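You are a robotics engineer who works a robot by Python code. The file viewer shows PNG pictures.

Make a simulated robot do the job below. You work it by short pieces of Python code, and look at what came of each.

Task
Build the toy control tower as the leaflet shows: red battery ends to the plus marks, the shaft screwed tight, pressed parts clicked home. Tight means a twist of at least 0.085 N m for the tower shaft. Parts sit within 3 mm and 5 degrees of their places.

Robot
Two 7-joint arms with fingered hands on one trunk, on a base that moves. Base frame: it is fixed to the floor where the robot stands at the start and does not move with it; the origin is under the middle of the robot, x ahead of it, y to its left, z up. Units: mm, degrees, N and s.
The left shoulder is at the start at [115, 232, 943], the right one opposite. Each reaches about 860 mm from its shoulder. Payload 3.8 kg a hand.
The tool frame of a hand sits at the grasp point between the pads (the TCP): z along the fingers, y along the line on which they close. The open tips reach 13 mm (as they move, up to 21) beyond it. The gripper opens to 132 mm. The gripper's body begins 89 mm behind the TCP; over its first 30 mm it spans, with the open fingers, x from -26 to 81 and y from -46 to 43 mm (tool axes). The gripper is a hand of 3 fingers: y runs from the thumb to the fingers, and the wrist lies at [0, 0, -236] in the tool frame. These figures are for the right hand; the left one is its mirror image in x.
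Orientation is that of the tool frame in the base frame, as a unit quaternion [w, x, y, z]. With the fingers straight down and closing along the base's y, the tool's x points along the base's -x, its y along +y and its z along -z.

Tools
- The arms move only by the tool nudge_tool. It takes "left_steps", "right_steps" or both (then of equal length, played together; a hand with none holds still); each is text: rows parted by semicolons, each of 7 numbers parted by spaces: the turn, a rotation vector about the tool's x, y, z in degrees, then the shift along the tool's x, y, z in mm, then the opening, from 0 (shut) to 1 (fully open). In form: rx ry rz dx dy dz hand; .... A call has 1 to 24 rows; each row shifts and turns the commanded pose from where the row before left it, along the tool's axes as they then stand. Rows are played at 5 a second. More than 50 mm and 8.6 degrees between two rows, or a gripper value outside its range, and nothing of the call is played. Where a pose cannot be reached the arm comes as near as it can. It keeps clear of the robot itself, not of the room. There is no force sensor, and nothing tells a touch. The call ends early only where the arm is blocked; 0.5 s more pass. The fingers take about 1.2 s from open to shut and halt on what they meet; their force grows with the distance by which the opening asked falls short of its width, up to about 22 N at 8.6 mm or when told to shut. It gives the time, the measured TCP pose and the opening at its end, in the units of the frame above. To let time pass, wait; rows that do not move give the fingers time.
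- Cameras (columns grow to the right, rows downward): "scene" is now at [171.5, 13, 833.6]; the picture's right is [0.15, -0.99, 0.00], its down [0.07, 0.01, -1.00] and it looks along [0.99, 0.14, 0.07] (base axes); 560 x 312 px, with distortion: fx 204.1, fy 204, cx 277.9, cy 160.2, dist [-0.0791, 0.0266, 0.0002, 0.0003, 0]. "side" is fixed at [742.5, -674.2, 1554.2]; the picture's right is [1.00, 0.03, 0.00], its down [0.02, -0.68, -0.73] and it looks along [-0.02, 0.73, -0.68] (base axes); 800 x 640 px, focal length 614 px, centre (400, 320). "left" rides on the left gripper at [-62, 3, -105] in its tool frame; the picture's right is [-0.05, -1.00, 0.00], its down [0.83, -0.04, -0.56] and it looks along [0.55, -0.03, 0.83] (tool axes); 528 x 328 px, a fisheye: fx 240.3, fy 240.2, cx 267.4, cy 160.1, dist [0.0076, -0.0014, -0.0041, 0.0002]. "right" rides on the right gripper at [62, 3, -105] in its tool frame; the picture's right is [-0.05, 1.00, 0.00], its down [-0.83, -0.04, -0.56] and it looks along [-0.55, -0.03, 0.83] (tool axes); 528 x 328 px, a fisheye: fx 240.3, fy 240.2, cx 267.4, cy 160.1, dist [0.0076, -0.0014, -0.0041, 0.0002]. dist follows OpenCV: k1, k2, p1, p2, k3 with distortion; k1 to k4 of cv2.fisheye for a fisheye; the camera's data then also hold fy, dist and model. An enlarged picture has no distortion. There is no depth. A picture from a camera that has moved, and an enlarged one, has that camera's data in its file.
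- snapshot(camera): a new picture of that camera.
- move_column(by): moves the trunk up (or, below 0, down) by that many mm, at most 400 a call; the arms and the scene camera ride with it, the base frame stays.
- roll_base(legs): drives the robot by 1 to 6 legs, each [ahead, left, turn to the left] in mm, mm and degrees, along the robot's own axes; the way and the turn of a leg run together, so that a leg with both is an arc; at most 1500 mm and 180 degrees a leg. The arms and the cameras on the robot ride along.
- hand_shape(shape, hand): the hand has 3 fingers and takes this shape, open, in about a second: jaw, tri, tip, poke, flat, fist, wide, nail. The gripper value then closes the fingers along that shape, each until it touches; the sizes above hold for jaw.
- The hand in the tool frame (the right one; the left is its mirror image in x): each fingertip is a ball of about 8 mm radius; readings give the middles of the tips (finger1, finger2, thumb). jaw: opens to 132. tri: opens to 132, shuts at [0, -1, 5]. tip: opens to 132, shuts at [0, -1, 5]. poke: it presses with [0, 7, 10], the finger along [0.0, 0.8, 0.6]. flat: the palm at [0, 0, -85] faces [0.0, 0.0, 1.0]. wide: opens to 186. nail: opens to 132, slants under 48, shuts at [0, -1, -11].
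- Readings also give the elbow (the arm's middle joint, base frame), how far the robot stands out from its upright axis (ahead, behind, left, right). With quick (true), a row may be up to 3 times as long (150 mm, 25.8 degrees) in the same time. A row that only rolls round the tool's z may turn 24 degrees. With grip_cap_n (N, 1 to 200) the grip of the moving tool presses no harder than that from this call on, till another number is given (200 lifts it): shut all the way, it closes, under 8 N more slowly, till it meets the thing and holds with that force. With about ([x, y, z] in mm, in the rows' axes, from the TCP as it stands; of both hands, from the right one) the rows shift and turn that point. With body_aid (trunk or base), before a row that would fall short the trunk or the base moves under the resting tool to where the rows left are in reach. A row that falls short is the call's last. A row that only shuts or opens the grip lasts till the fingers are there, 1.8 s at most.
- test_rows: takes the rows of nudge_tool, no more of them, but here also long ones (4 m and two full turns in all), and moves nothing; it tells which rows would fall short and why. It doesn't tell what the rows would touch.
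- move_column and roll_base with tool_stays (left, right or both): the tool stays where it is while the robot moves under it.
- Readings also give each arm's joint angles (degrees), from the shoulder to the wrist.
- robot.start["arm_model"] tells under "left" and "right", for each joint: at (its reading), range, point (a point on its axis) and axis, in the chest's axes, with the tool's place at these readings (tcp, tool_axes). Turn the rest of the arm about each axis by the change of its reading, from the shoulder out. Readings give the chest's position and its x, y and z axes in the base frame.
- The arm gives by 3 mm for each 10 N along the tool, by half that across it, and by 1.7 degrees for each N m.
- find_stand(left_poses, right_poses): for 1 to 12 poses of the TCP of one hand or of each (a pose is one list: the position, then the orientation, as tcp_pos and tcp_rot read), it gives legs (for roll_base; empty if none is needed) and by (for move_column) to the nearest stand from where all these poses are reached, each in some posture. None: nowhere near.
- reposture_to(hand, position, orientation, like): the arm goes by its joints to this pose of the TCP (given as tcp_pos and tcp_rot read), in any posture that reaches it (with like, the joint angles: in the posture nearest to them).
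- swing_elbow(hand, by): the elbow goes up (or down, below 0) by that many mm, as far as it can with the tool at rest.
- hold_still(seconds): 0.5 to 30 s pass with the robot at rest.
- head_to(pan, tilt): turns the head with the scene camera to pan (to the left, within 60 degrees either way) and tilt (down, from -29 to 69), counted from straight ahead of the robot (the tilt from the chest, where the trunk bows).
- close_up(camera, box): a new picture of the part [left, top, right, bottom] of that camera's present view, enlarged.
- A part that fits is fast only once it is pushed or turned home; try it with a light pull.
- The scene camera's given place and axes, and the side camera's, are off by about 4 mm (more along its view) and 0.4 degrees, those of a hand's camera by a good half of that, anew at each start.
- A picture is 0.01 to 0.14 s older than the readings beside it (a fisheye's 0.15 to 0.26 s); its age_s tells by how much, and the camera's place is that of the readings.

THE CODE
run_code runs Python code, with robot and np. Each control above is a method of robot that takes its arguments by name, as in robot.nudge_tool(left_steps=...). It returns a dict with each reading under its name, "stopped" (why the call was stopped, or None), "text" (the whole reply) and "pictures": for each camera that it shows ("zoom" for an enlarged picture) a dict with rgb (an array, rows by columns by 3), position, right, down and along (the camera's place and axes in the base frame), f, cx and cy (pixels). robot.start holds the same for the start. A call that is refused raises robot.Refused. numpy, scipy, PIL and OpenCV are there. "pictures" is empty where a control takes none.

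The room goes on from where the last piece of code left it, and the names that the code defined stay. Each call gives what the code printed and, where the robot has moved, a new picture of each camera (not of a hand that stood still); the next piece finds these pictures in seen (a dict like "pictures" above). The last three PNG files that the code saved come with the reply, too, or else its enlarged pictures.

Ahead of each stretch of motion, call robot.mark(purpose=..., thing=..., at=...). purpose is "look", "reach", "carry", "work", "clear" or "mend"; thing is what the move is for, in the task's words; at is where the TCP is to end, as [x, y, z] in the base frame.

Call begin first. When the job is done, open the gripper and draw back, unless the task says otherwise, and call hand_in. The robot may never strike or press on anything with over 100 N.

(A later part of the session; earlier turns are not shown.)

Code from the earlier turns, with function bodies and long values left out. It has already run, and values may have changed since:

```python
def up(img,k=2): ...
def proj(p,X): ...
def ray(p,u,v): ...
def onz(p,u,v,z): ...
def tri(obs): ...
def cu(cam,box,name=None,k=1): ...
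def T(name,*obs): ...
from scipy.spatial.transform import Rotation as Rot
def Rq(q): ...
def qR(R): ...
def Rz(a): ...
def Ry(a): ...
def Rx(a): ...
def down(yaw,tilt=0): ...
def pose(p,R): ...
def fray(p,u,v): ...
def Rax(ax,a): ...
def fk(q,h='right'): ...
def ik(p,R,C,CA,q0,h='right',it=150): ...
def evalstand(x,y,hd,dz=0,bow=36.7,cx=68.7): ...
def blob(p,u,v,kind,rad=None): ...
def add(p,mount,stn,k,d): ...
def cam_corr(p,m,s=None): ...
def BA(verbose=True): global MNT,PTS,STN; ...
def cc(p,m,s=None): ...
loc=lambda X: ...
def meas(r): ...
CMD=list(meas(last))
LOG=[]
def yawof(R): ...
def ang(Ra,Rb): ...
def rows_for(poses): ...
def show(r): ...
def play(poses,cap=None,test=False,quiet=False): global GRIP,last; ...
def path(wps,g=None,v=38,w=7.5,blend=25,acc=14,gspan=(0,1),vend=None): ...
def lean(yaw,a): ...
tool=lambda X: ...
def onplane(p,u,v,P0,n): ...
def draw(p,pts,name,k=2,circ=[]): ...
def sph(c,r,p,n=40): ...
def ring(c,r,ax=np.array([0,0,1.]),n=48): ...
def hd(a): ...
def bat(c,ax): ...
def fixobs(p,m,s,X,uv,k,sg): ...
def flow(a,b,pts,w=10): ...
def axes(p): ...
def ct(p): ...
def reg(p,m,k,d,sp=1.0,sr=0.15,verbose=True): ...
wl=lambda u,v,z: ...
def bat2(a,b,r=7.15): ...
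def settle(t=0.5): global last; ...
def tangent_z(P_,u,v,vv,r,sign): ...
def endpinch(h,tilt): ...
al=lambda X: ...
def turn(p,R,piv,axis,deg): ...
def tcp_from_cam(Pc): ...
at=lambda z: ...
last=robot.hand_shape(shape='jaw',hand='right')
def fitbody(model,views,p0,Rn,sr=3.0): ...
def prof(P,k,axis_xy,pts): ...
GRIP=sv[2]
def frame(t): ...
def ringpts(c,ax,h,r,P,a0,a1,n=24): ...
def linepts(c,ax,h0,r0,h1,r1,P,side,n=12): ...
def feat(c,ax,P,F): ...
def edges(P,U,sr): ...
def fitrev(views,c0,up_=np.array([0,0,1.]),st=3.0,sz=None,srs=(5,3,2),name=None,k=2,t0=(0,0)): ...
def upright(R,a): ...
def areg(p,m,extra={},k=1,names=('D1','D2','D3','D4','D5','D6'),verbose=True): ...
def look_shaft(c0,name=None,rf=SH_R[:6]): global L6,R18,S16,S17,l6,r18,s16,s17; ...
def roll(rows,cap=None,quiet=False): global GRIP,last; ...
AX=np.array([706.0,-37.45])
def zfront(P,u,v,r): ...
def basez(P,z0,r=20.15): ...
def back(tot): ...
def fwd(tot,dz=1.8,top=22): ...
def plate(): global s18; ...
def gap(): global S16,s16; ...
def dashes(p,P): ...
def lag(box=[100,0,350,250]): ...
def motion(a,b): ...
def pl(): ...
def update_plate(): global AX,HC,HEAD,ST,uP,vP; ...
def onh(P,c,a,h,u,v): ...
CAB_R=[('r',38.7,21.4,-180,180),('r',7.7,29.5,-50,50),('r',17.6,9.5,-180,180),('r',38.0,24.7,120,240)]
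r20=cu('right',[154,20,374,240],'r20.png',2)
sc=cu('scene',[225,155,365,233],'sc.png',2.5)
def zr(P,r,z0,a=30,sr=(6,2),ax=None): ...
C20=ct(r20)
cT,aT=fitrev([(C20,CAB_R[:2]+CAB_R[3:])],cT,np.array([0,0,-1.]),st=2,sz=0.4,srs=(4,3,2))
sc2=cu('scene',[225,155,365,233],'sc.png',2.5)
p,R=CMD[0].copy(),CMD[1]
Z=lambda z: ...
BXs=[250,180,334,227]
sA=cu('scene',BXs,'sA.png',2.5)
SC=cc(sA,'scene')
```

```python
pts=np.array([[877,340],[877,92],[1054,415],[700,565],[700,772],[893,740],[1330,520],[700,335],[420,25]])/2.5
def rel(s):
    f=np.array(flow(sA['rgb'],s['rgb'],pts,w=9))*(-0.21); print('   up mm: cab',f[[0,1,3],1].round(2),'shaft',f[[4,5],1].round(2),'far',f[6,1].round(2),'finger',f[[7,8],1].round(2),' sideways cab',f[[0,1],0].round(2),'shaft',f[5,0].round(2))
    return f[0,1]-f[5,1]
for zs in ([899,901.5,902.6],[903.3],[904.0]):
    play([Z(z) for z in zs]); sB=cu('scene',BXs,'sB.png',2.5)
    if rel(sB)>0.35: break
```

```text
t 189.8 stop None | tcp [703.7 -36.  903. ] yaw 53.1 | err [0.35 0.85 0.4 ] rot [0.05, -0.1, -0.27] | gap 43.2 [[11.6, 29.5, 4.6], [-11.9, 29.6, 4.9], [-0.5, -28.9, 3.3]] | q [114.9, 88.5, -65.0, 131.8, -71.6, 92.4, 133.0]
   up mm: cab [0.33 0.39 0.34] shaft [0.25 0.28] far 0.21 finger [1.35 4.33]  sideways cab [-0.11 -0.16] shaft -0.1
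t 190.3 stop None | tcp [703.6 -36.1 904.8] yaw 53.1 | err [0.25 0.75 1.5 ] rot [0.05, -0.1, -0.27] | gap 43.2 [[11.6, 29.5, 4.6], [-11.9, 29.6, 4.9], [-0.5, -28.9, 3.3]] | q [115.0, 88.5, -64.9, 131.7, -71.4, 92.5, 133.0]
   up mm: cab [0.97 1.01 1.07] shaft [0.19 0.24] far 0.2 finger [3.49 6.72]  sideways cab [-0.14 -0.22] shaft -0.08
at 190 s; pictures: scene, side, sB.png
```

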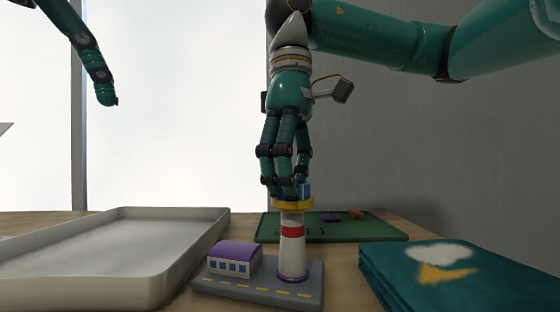

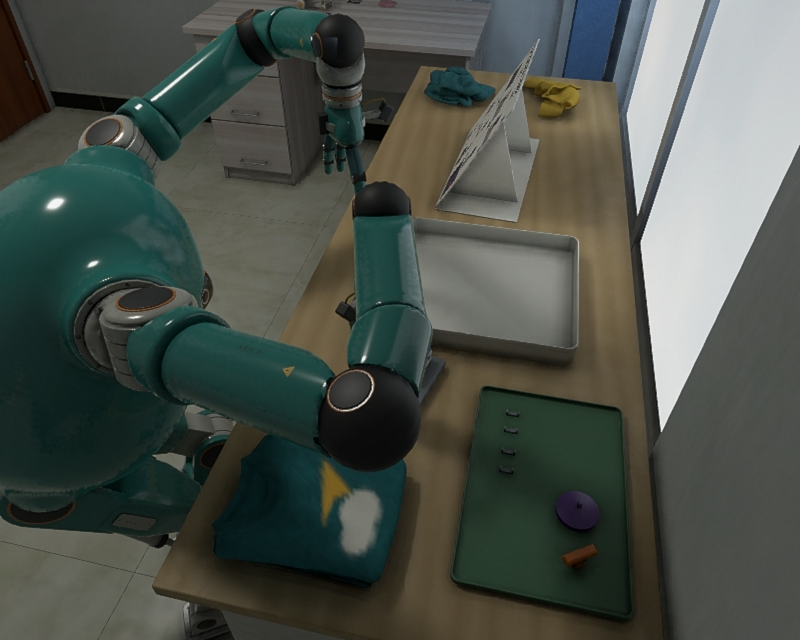

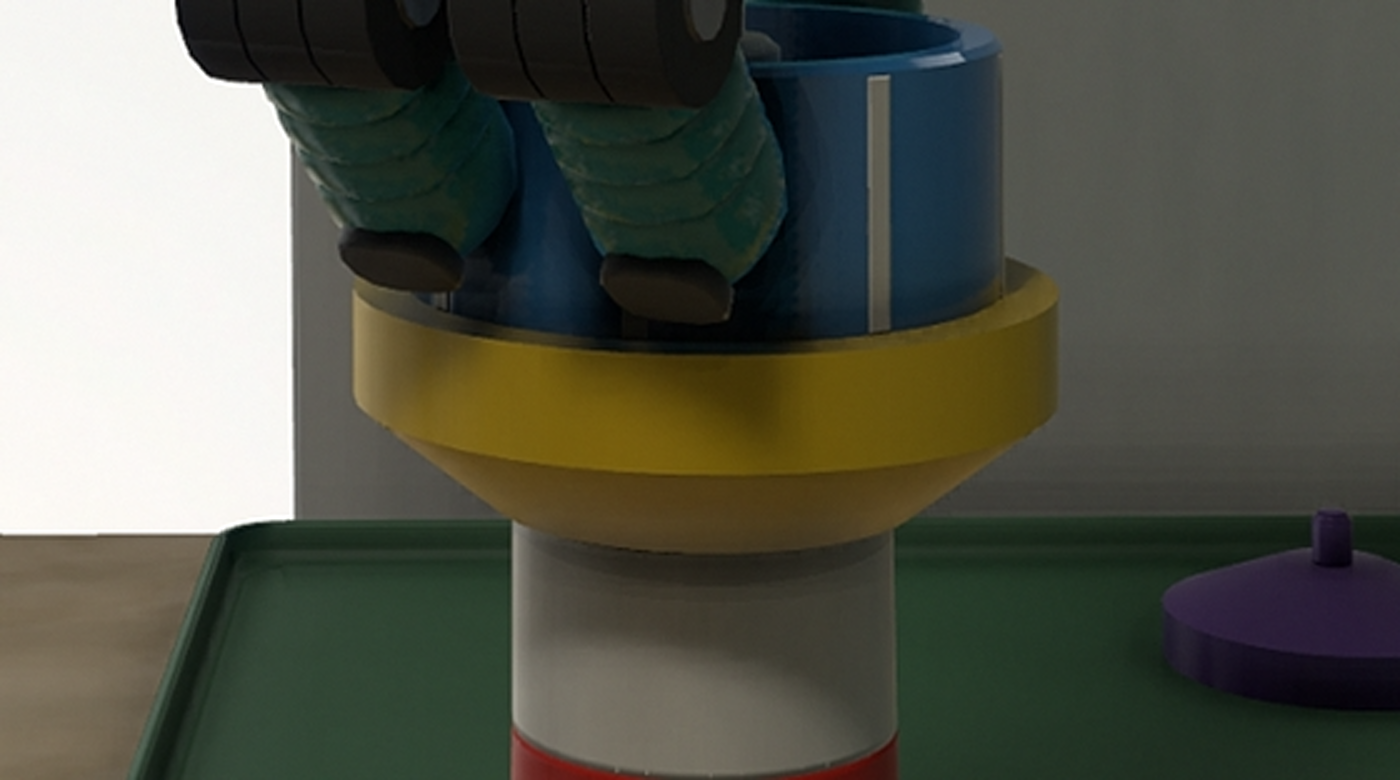

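```python
for r in LOG:
    t=r['right_fingertips']
    if t[0][2]<0 or abs(t[0][0]-12)>2: print(r['clock'],r['right_finger_gap'],t,np.round(r['right_tcp_pos'],1) if 'right_tcp_pos' in r else '')
print([k for k in last if k not in ('pictures','text')])
sd=cu('side',[530,470,663,577],'sd.png',1.5)
sc=cu('scene',[312,200,372,234],'sc.png',2.5)
```

```text
24.2 24.8 [[11.8, 20.2, -11.4], [-12.0, 19.8, -11.5], [0.6, -20.7, -12.9]] [ 857.  -159.5  806.3]
26.0 21.6 [[12.4, 17.8, -11.1], [-12.3, 17.7, -11.1], [0.1, -19.6, -11.8]] [ 860.8 -161.7  764.9]
27.5 8.8 [[11.8, 11.3, -11.5], [-12.3, 12.2, -10.7], [0.9, -14.1, -12.5]] [ 861.9 -161.8  764.1]
28.5 8.5 [[11.5, 10.9, -9.7], [-12.6, 10.7, -10.6], [0.9, -14.1, -12.5]] [ 858.  -162.1  785.7]
31.2 8.5 [[11.5, 10.9, -9.7], [-12.6, 10.7, -10.6], [0.9, -14.1, -12.5]] [749.8  33.9 801.7]
33.2 8.2 [[11.5, 10.9, -9.7], [-12.6, 10.7, -10.6], [0.9, -14.1, -12.5]] [747.9  34.  789. ]
35.2 18.7 [[12.1, 18.0, -11.5], [-12.2, 18.3, -10.5], [0.1, -18.6, -10.4]] [747.8  33.1 789.6]
38.6 0.0 [[12.2, 0.8, -13.0], [-11.8, 0.1, -13.1], [0.2, -2.7, -13.3]] [750.1  35.1 790.4]
43.6 0.0 [[11.9, 1.0, -14.4], [-12.1, 1.0, -13.8], [-0.2, -3.3, -15.6]] [748.9  36.5 788.9]
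45.3 0.0 [[12.4, 1.8, -12.1], [-12.2, 1.7, -11.9], [1.0, -4.2, -14.0]] [757.6  23.4 835.3]
70.9 22.5 [[12.5, 16.3, -11.8], [-11.3, 16.0, -12.1], [0.4, -19.0, -12.5]] [ 904.3 -307.9  763.4]
72.9 9.5 [[12.2, 12.3, -10.2], [-12.1, 12.7, -11.1], [0.0, -13.7, -12.0]] [ 903.8 -309.5  763.2]
73.9 8.9 [[11.9, 10.5, -11.3], [-12.1, 12.7, -11.1], [0.0, -13.7, -12.0]] [ 903.  -307.5  786.8]
78.5 8.8 [[11.9, 10.5, -11.3], [-12.1, 12.7, -11.1], [0.0, -13.7, -12.0]] [722.1  42.6 801.7]
80.3 8.5 [[11.9, 10.5, -11.3], [-12.1, 12.7, -11.1], [0.0, -13.7, -12.0]] [722.6  41.8 789.3]
82.4 17.7 [[11.8, 17.6, -10.9], [-12.7, 17.1, -11.0], [0.1, -18.7, -11.4]] [723.2  44.1 791.7]
85.9 0.0 [[12.6, 1.6, -13.9], [-11.7, 0.8, -14.0], [-0.2, -2.5, -15.2]] [724.4  47.8 789.1]
87.2 0.0 [[12.3, 2.4, -11.9], [-12.2, 2.4, -12.3], [-0.5, -3.0, -14.1]] [731.6  30.9 832. ]
['stopped', 'clock', 'left_tcp_pos', 'left_tcp_rot', 'left_finger_gap', 'left_shape', 'left_fingertips', 'left_joint angles', 'left_elbow', 'right_tcp_pos', 'right_tcp_rot', 'right_finger_gap', 'right_shape', 'right_fingertips', 'right_joint angles', 'right_elbow', "right joints allow a turn about the tool's z of", 'trunk travel left (down, up)', 'robot x, y, heading', 'stands out', 'chest position', 'chest axes', 'head pan, tilt']
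at 190 s; pictures: sd.png, sc.png
```

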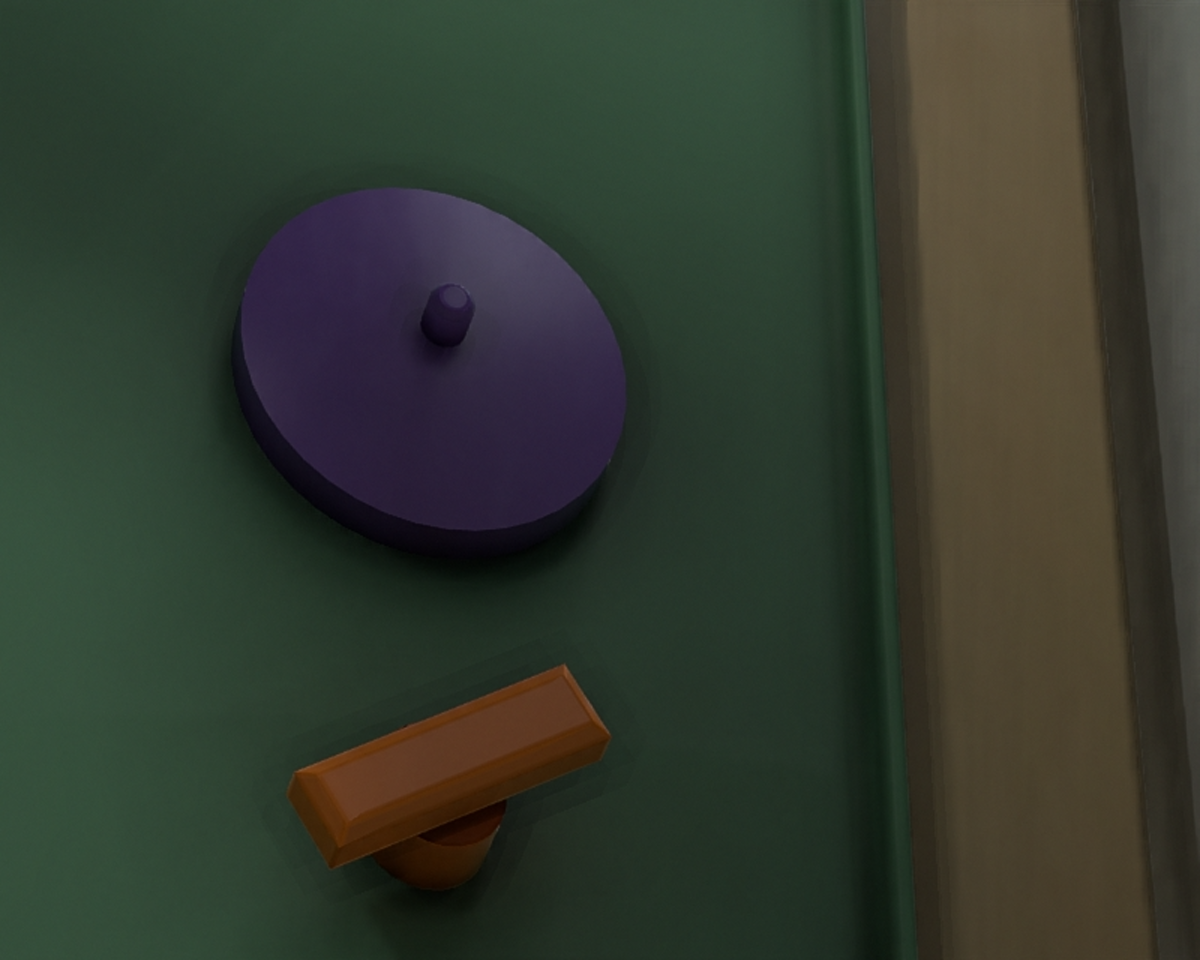

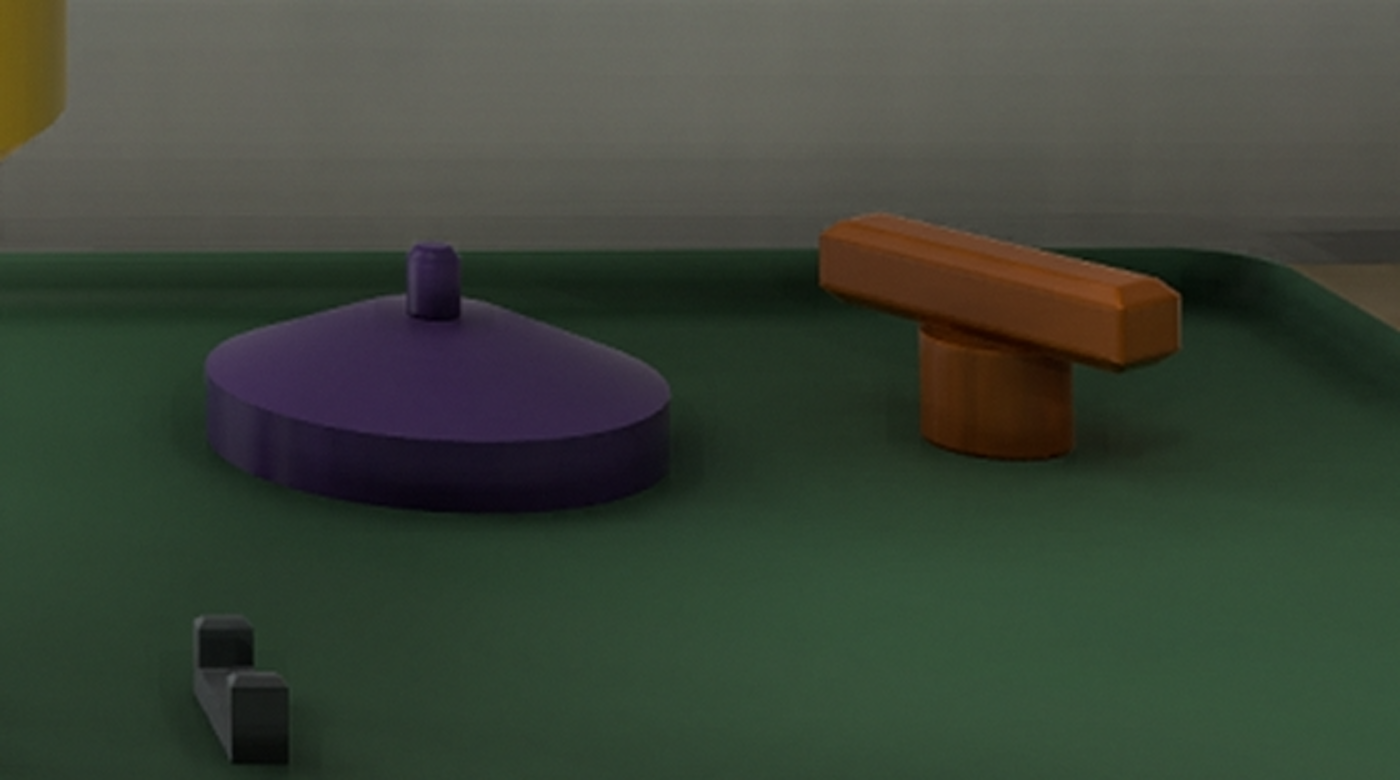

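```python
SD=cc(sd,'side'); SC=cc(sc,'scene')
RP=T('peg top',(SD,452/1.5,297/1.5),(SC,434/2.5,246/2.5))
RX=RP[:2].copy()
def zf(P,u,v,r,ax):
    global AX
    s=AX; AX=ax; z=zfront(P,u,v,r); AX=s; return z
for nm,u,v,r_ in (('rim top',450,441,29.6),('rim bot',452,512,29.6),('peg foot',435,319,3.2),('peg cyl top',435,256,3.2)): print(nm,round(zf(SC,u/2.5,v/2.5,r_,RX)-764.9,2))
prof(SC,2.5,RX,{'peg':((407,280),(461,280)),'rim':((205,375),(670,395))})
ROOF_D=[('r',8.8,29.6,-180,180),('r',0,29.6,-60,60)]
cB,aB=fitrev([(SD,ROOF_D),(SC,[('r',8.8,29.6,-70,70),('r',0,29.6,-70,70),('l',1,29.6,8,29.6,1),('l',1,29.6,8,29.6,-1)])],np.r_[RX,764.9],st=0.1,srs=(8,4,2),name='f',k=1.5)
```

```text
peg top [ 981.35 -217.28  790.72] [0.4 0.4]
rim top 9.1
rim bot 0.27
peg foot 17.3
peg cyl top 25.52
peg dia 6.8 z 786.5 h 21.6 c [ 981.49 -216.97]
rim dia 58.9 z 772.7 h 7.8 c [ 981.51 -216.93]
c [ 981.46 -217.49  764.76] axis [ 0.75 -0.   57.3 ] res [0.3, -0.1, 0.3, -0.1, None, 0.7]
at 190 s; pictures: f0.png, f1.png
```

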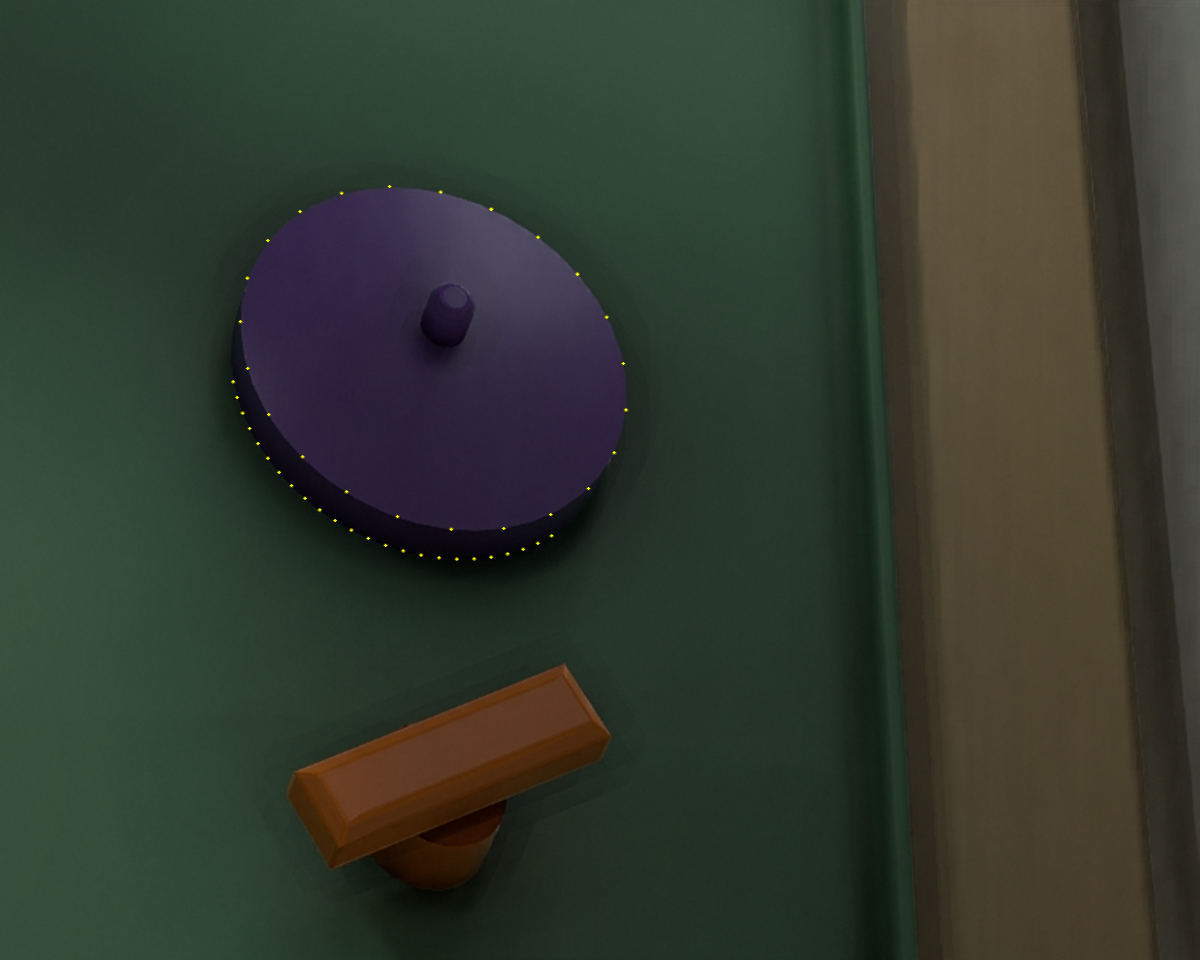

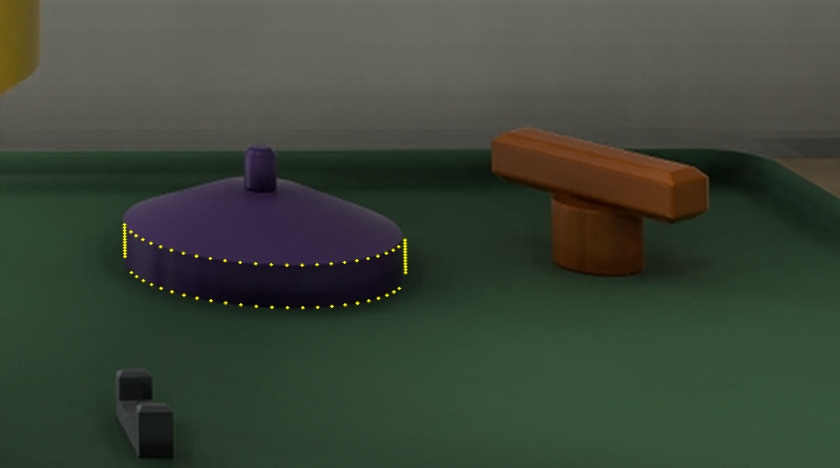

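```python
RX=np.array([981.4,-217.3])
robot.mark(purpose='clear',thing='cab',at=[703.4,-36.9,902])
p,R=CMD[0].copy(),CMD[1]; p[2]=901.8
play([(p,R,0.2),(p,R,0.53)],quiet=True)
Rr=down(95)
tg=np.r_[RX,784.0]-Rr@np.array([0,0.7,0])+[0.8,1.0,0]
robot.mark(purpose='reach',thing='roof',at=(tg-[0,0,6]).round(1).tolist())
ps=path([(p+[0,0,48],R),(np.array([790,-90,945.]),down(65)),(np.r_[tg[:2],828],Rr),(tg,Rr)],g=0.54,v=40,w=8.3,blend=22,acc=15,vend=8)
print(len(ps))
for a in ps: print(a[0],round(yawof(a[1]),1))
play(ps); settle()
r21=cu('right',[154,20,374,240],'r21.png',2)
sd=cu('side',[510,450,643,557],'sd.png',1.5)
sc=cu('scene',[285,185,378,237],'sc.png',2.5)
```

```text
15
[703.35 -36.85 911.92] 53.4
[704.46 -37.53 935.05] 53.5
[723.63 -49.29 948.68] 56.1
[756.97 -69.74 946.83] 60.6
[789.64 -89.97 942.43] 65.1
[ 819.48 -109.29  927.12] 69.6
[ 848.69 -128.41  909.4 ] 74.1
[ 877.9  -147.53  891.68] 78.7
[ 907.12 -166.65  873.96] 83.2
[ 936.33 -185.76  856.25] 87.8
[ 963.58 -203.6   839.72] 92.0
[ 979.36 -213.92  822.33] 94.4
[ 982.9  -216.24  803.62] 95.0
[ 982.9  -216.24  789.99] 95.0
[ 982.9  -216.24  784.  ] 95.0
t 195.1 stop None | tcp [ 984.9 -217.3  786.6] yaw 94.6 | err [ 2.   -1.06  2.6 ] rot [-0.39, -0.26, -0.38] | gap 69.4 [[11.8, 43.4, 5.0], [-11.9, 42.4, 5.4], [-0.3, -43.8, 3.2]] | q [95.5, 86.0, -71.2, 69.0, -82.0, 82.3, 25.9]
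t 195.6 stop None | tcp [ 984.8 -217.2  786.6] yaw 94.6 | err [ 1.9  -0.96  2.6 ] rot [-0.39, -0.26, -0.38] | gap 69.4 [[11.8, 43.4, 5.0], [-11.9, 42.4, 5.4], [-0.3, -43.8, 3.2]] | q [95.5, 86.0, -71.2, 69.0, -82.0, 82.3, 25.9]
at 196 s; pictures: scene, right, side, r21.png, sd.png, sc.png
```

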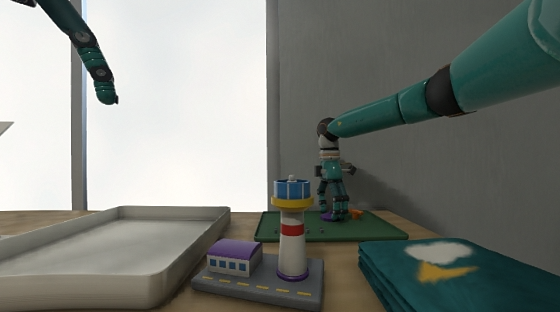

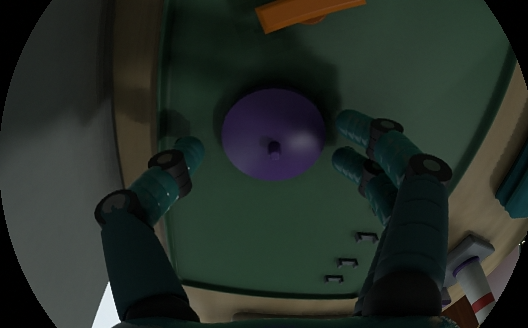

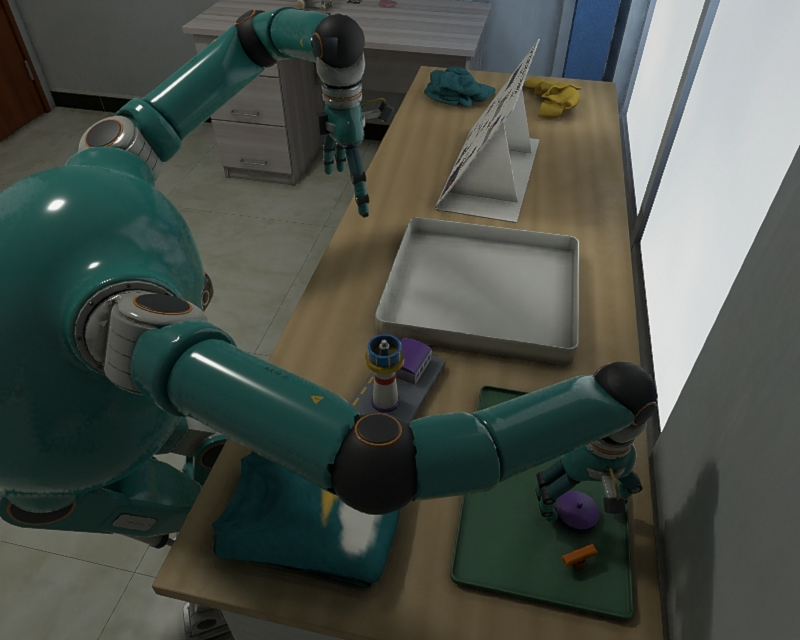

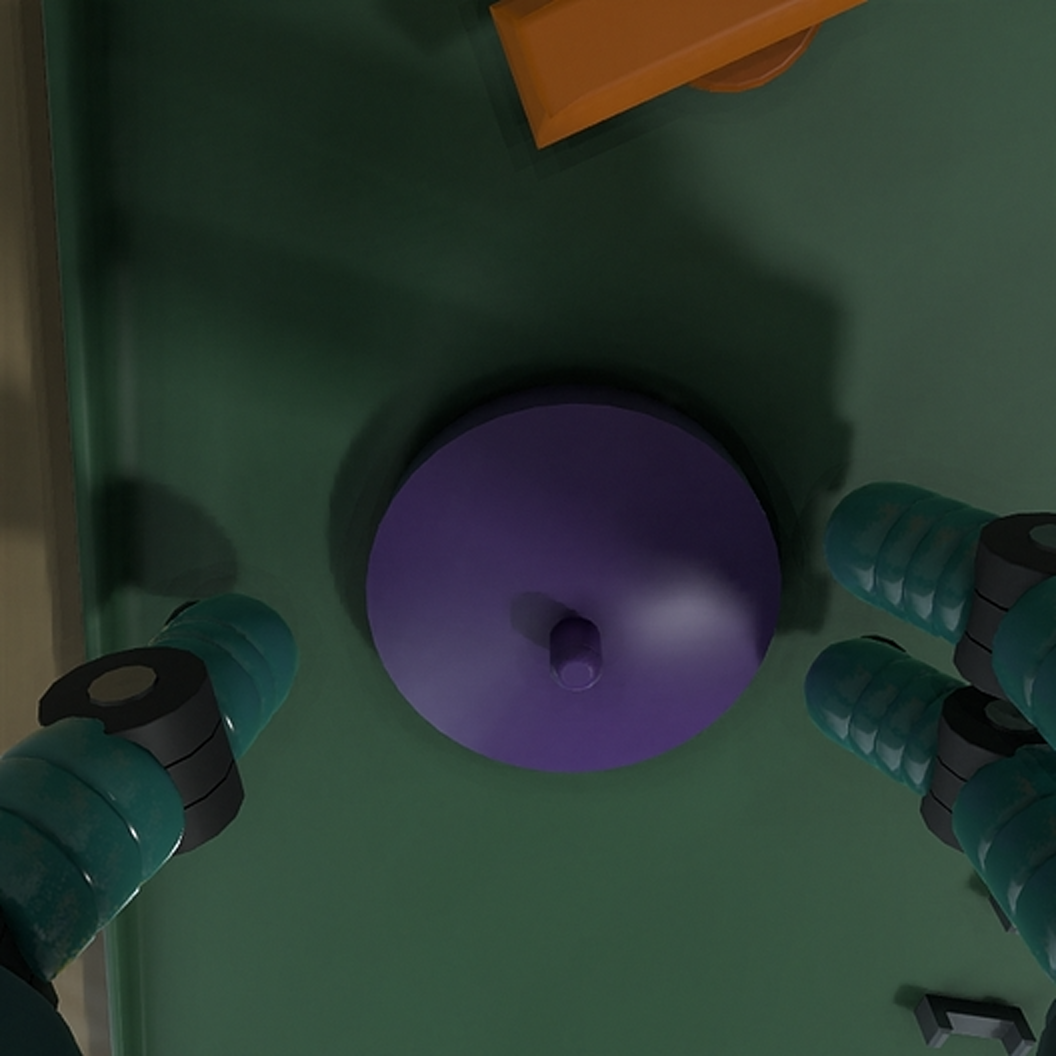

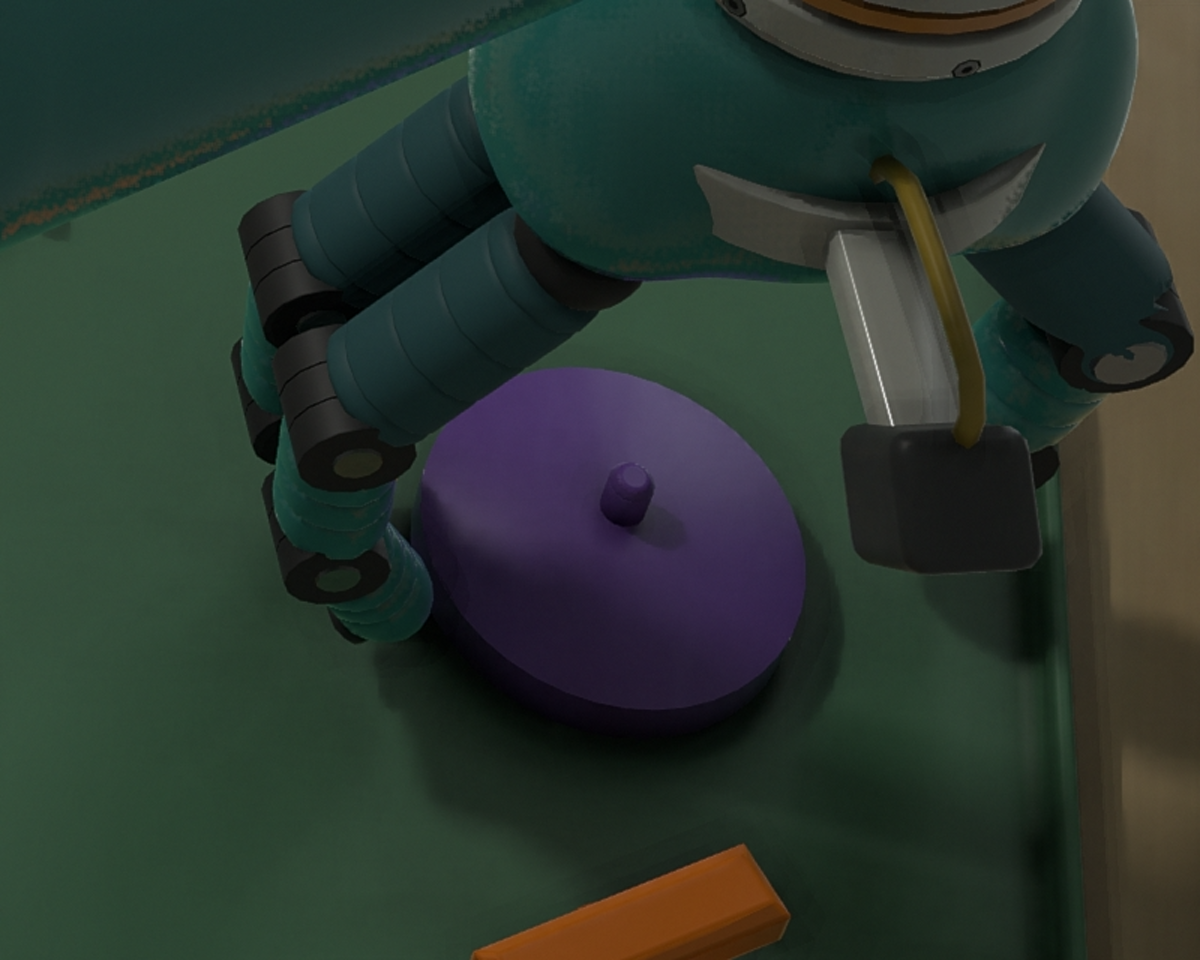

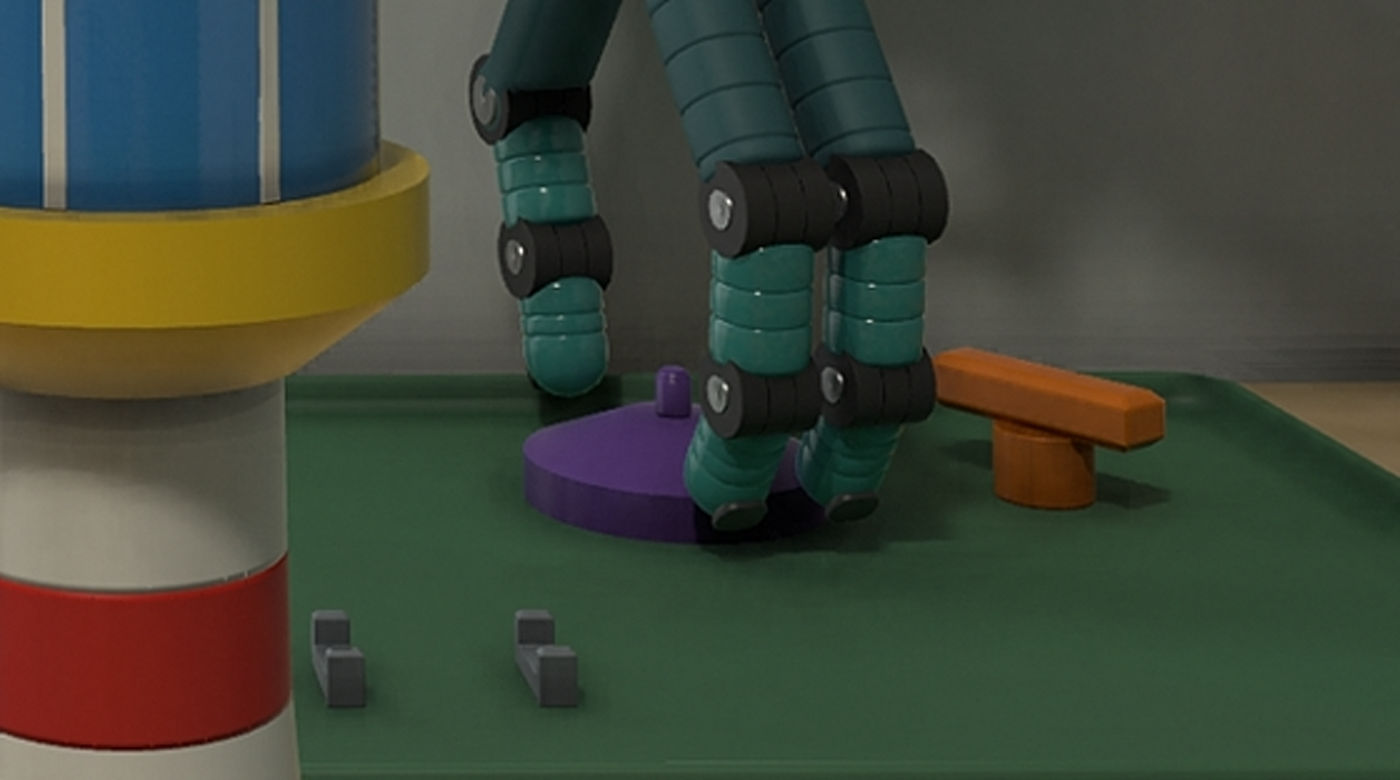

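```python
C21=ct(r21); pm,Rm=meas(last); c0=Rm.T@(np.r_[RX,764.9]-pm); print(c0)
ROOF_R=[('r',8.9,29.6,-180,180),('l',19,3.25,24,3.25,1),('l',19,3.25,24,3.25,-1)]
cT,aT=fitrev([(C21,ROOF_R)],c0,np.array([0,0,-1.]),st=0.3,sz=0.7,srs=(7,3,2),name='f')
print('peg top',onh(C21,cT,aT,26,577/2,671/2)-(cT+26*aT))
```

```text
[-0.33  3.48 21.68]
c [-0.22  2.24 21.78] axis [  0.17   0.01 -57.3 ] res [0.0, -1.1, 0.4]
peg top [ 0.6  -0.06  0.  ]
at 196 s; pictures: f0.png
```

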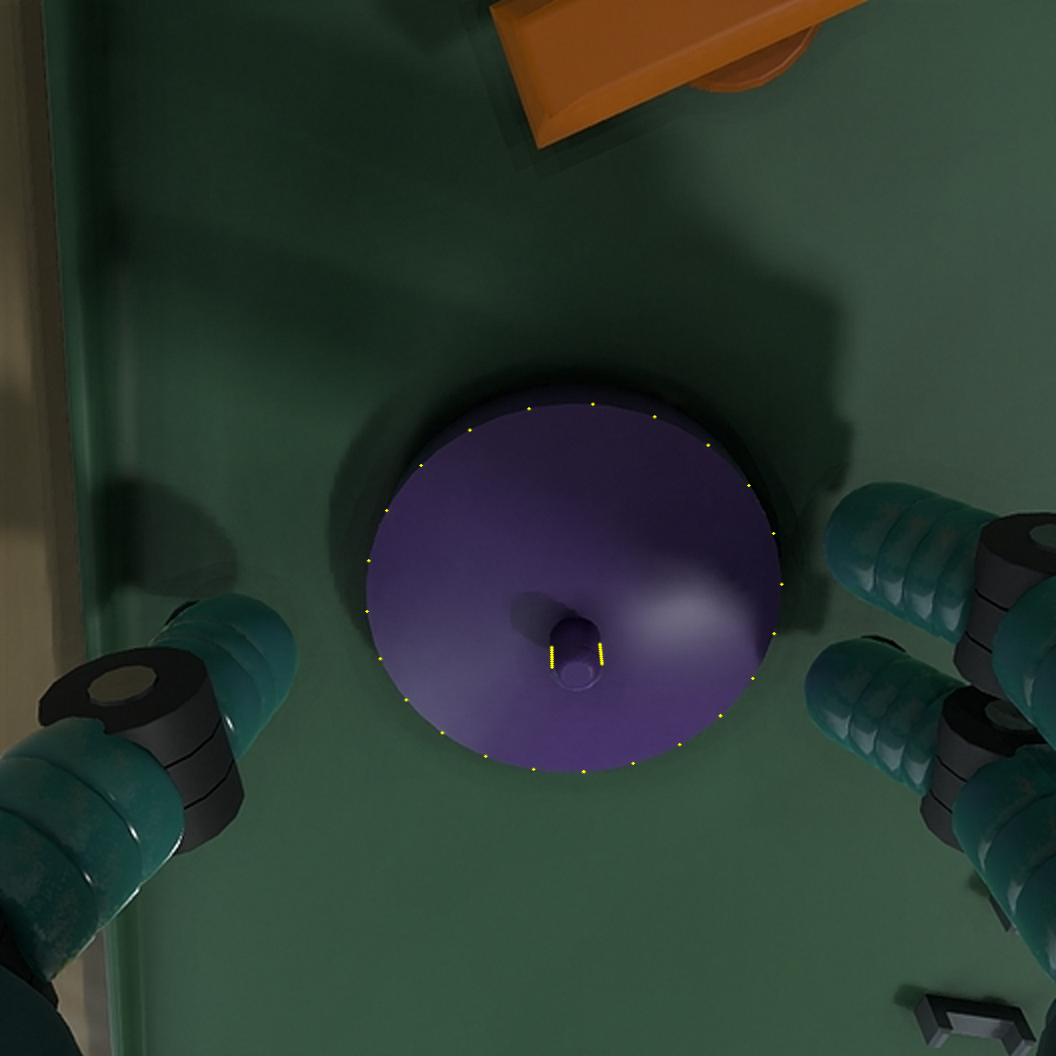

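```python
p,R=CMD[0].copy(),CMD[1]
R2=R@Rot.from_rotvec(np.radians([-1.5,-0.3,0])).as_matrix()
q=p+R@np.array([-0.1,1.3,0])
play([(q+[0,0,-4],R2,0.5),(q+[0,0,-7.2],R2,0.475),(q+[0,0,-9.0],R2,0.475)],cap=6)
sc=cu('scene',[300,196,370,235],'sc0.png',2.5)
play([(CMD[0],R2,0.3)],cap=6); settle()
r21=cu('right',[154,20,374,240],'r21.png',2)
sc=cu('scene',[300,196,370,235],'sc.png',2.5)
cT,aT=fitrev([(ct(r21),[('r',8.9,29.6,-50,50),('r',8.9,29.6,130,230)])],np.array([0,0.7,13.5]),np.array([0,0,-1.]),st=0.3,sz=1.5,srs=(7,3,2),t0=(-1.3,0))
```

```text
t 196.6 stop None | tcp [ 982.5 -217.5  778.2] yaw 94.8 | err [ 0.91 -1.25  3.2 ] rot [-0.38, -0.56, -0.21] | gap 60.7 [[12.6, 39.2, 4.4], [-12.1, 39.0, 5.3], [-0.7, -39.3, 4.0]] | q [95.4, 84.7, -73.0, 66.9, -80.6, 81.8, 24.6]
t 197.5 stop None | tcp [ 982.8 -217.2  778.1] yaw 94.8 | err [ 1.21 -0.95  3.1 ] rot [-0.38, -0.56, -0.21] | gap 52.7 [[11.5, 34.4, 4.9], [-11.8, 35.5, 6.0], [-0.3, -34.6, 4.8]] | q [95.4, 84.8, -72.9, 67.1, -80.7, 81.7, 24.7]
t 198.0 stop None | tcp [ 982.4 -217.2  778.3] yaw 94.6 | err [ 0.81 -0.95  3.3 ] rot [-0.07, -0.22, -0.38] | gap 52.4 [[11.5, 34.4, 4.9], [-12.3, 33.8, 4.9], [-0.3, -34.6, 4.8]] | q [95.4, 84.7, -72.9, 66.9, -80.5, 81.9, 24.6]
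c [-0.15  0.22 14.75] axis [  0.01   0.78 -57.29] res [0.0, 0.0]
at 198 s; pictures: scene, right, side, sc0.png, r21.png, sc.png
```

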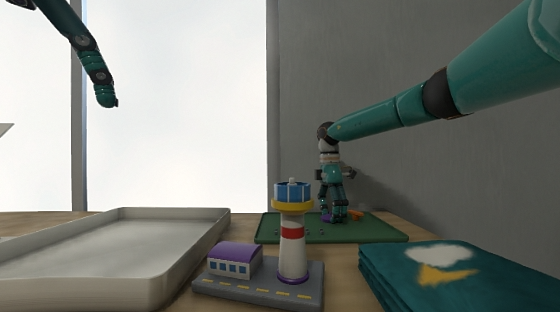

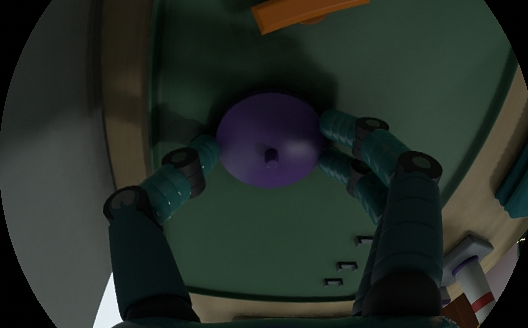

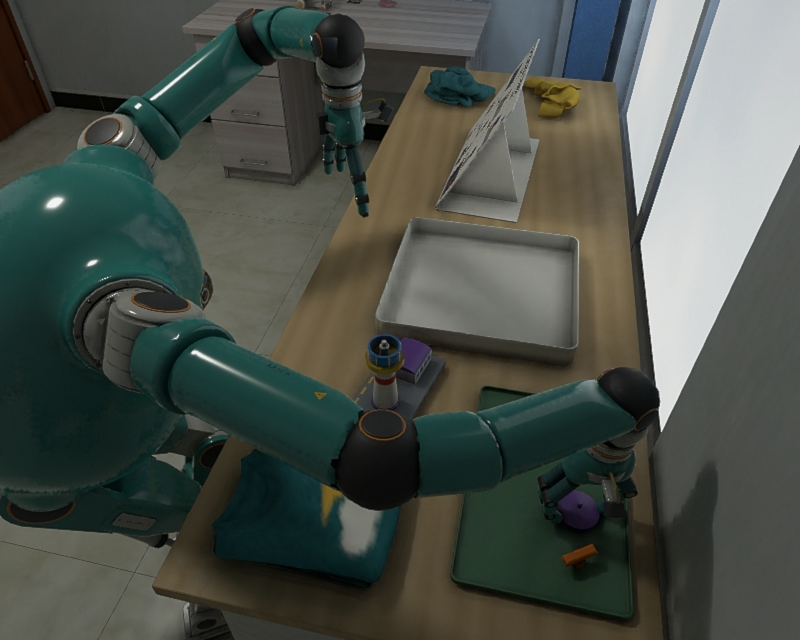

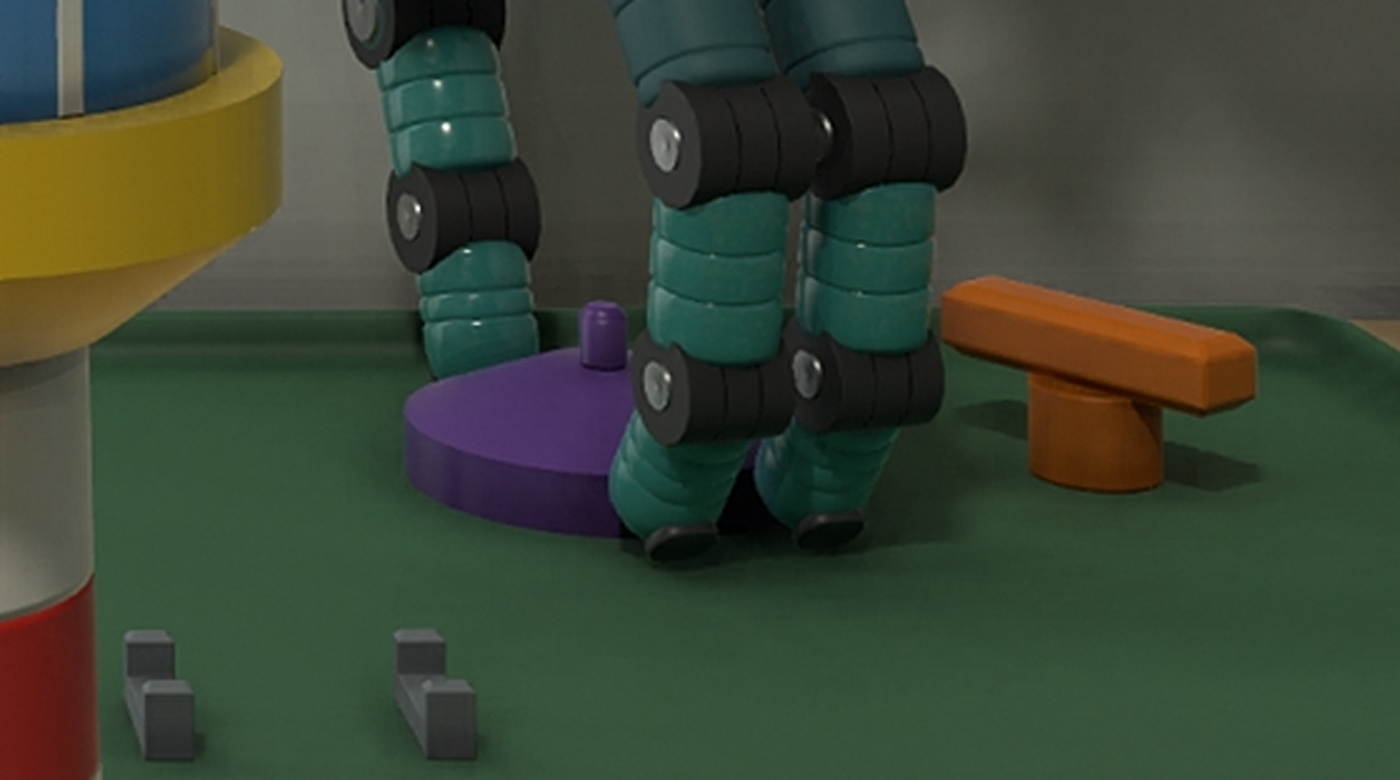

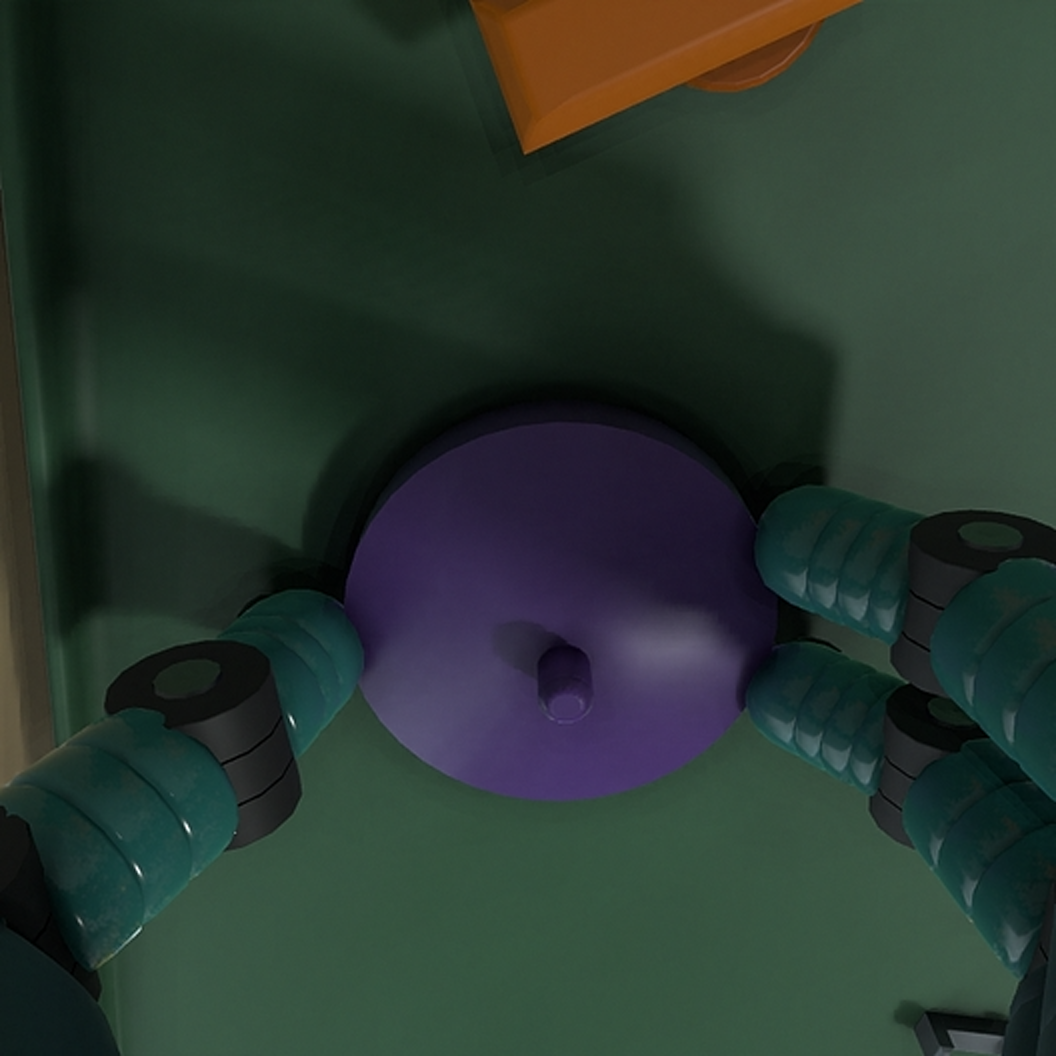

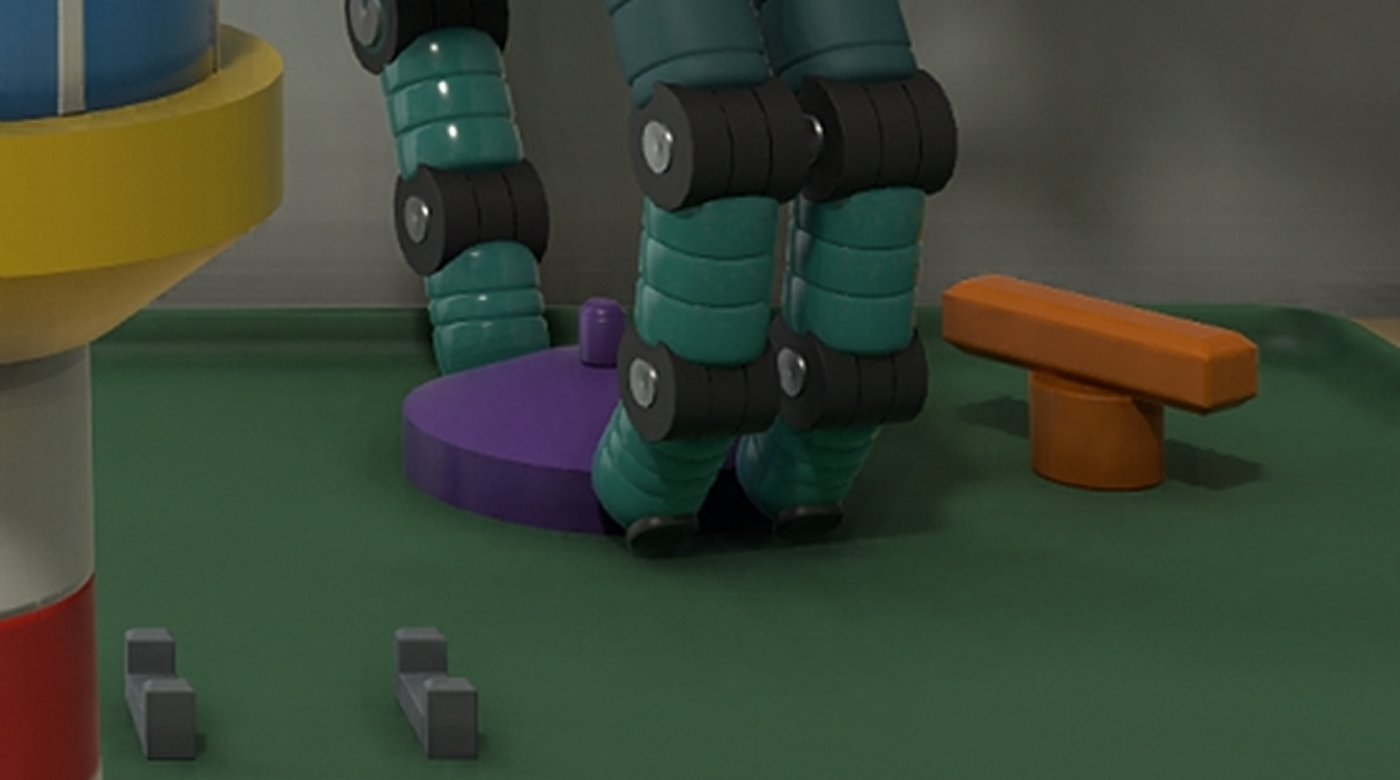

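```python
robot.mark(purpose='carry',thing='roof',at=[703,-36,921])
p,R=CMD[0].copy(),CMD[1]
play([(p+[0,0,d],R,GRIP) for d in (2,5,8)])
RF=[('r',8.9,29.6,-50,50),('r',8.9,29.6,130,230)]
for i in range(2):
    settle(); r22=cu('right',[154,20,374,240],'r22.png',2)
    print(flow(r21['rgb'],r22['rgb'],np.array([[565,702],[560,423],[560,798],[420,480],[690,755]])/2.,w=10))
    cT,aT=fitrev([(ct(r22),RF)],cT,np.array([0,0,-1.]),st=1,sz=1.5,srs=(7,3,2),t0=(-0.8,0))
sc=cu('scene',[300,196,370,235],'sc.png',2.5)
```

```text
t 198.8 stop None | tcp [ 982.8 -216.7  785.3] yaw 94.8 | err [ 1.21 -0.45  2.3 ] rot [-0.07, -0.22, -0.22] | gap 52.2 [[11.5, 34.4, 4.9], [-12.3, 33.8, 4.9], [-0.3, -34.6, 4.8]] | q [95.9, 84.8, -72.7, 66.7, -80.4, 82.9, 24.5]
t 199.3 stop None | tcp [ 982.9 -216.8  785.3] yaw 94.8 | err [ 1.31 -0.55  2.3 ] rot [-0.07, -0.22, -0.22] | gap 52.2 [[11.5, 34.4, 4.9], [-12.3, 33.8, 4.9], [-0.3, -34.6, 4.8]] | q [96.0, 84.8, -72.7, 66.7, -80.4, 82.9, 24.5]
[[0.18, -1.24], [0.6, -1.16], [-9.04, 16.1], [-2.67, 1.69], [-8.27, 13.7]]
c [-0.38  0.3  15.02] axis [  1.1    0.86 -57.28] res [-0.0, -0.0]
t 199.8 stop None | tcp [ 982.9 -216.8  785.2] yaw 94.8 | err [ 1.31 -0.55  2.2 ] rot [-0.07, -0.22, -0.22] | gap 52.2 [[11.5, 34.4, 4.9], [-12.3, 33.8, 4.9], [-0.3, -34.6, 4.8]] | q [95.9, 84.8, -72.7, 66.7, -80.4, 82.9, 24.5]
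[[0.16, -1.22], [1.0, -1.1], [-11.42, 18.64], [-2.74, 1.8], [-9.62, 15.29]]
c [-0.33  0.32 14.93] axis [  1.03   0.85 -57.28] res [-0.0, -0.0]
at 200 s; pictures: scene, right, side, r22.png, sc.png
```

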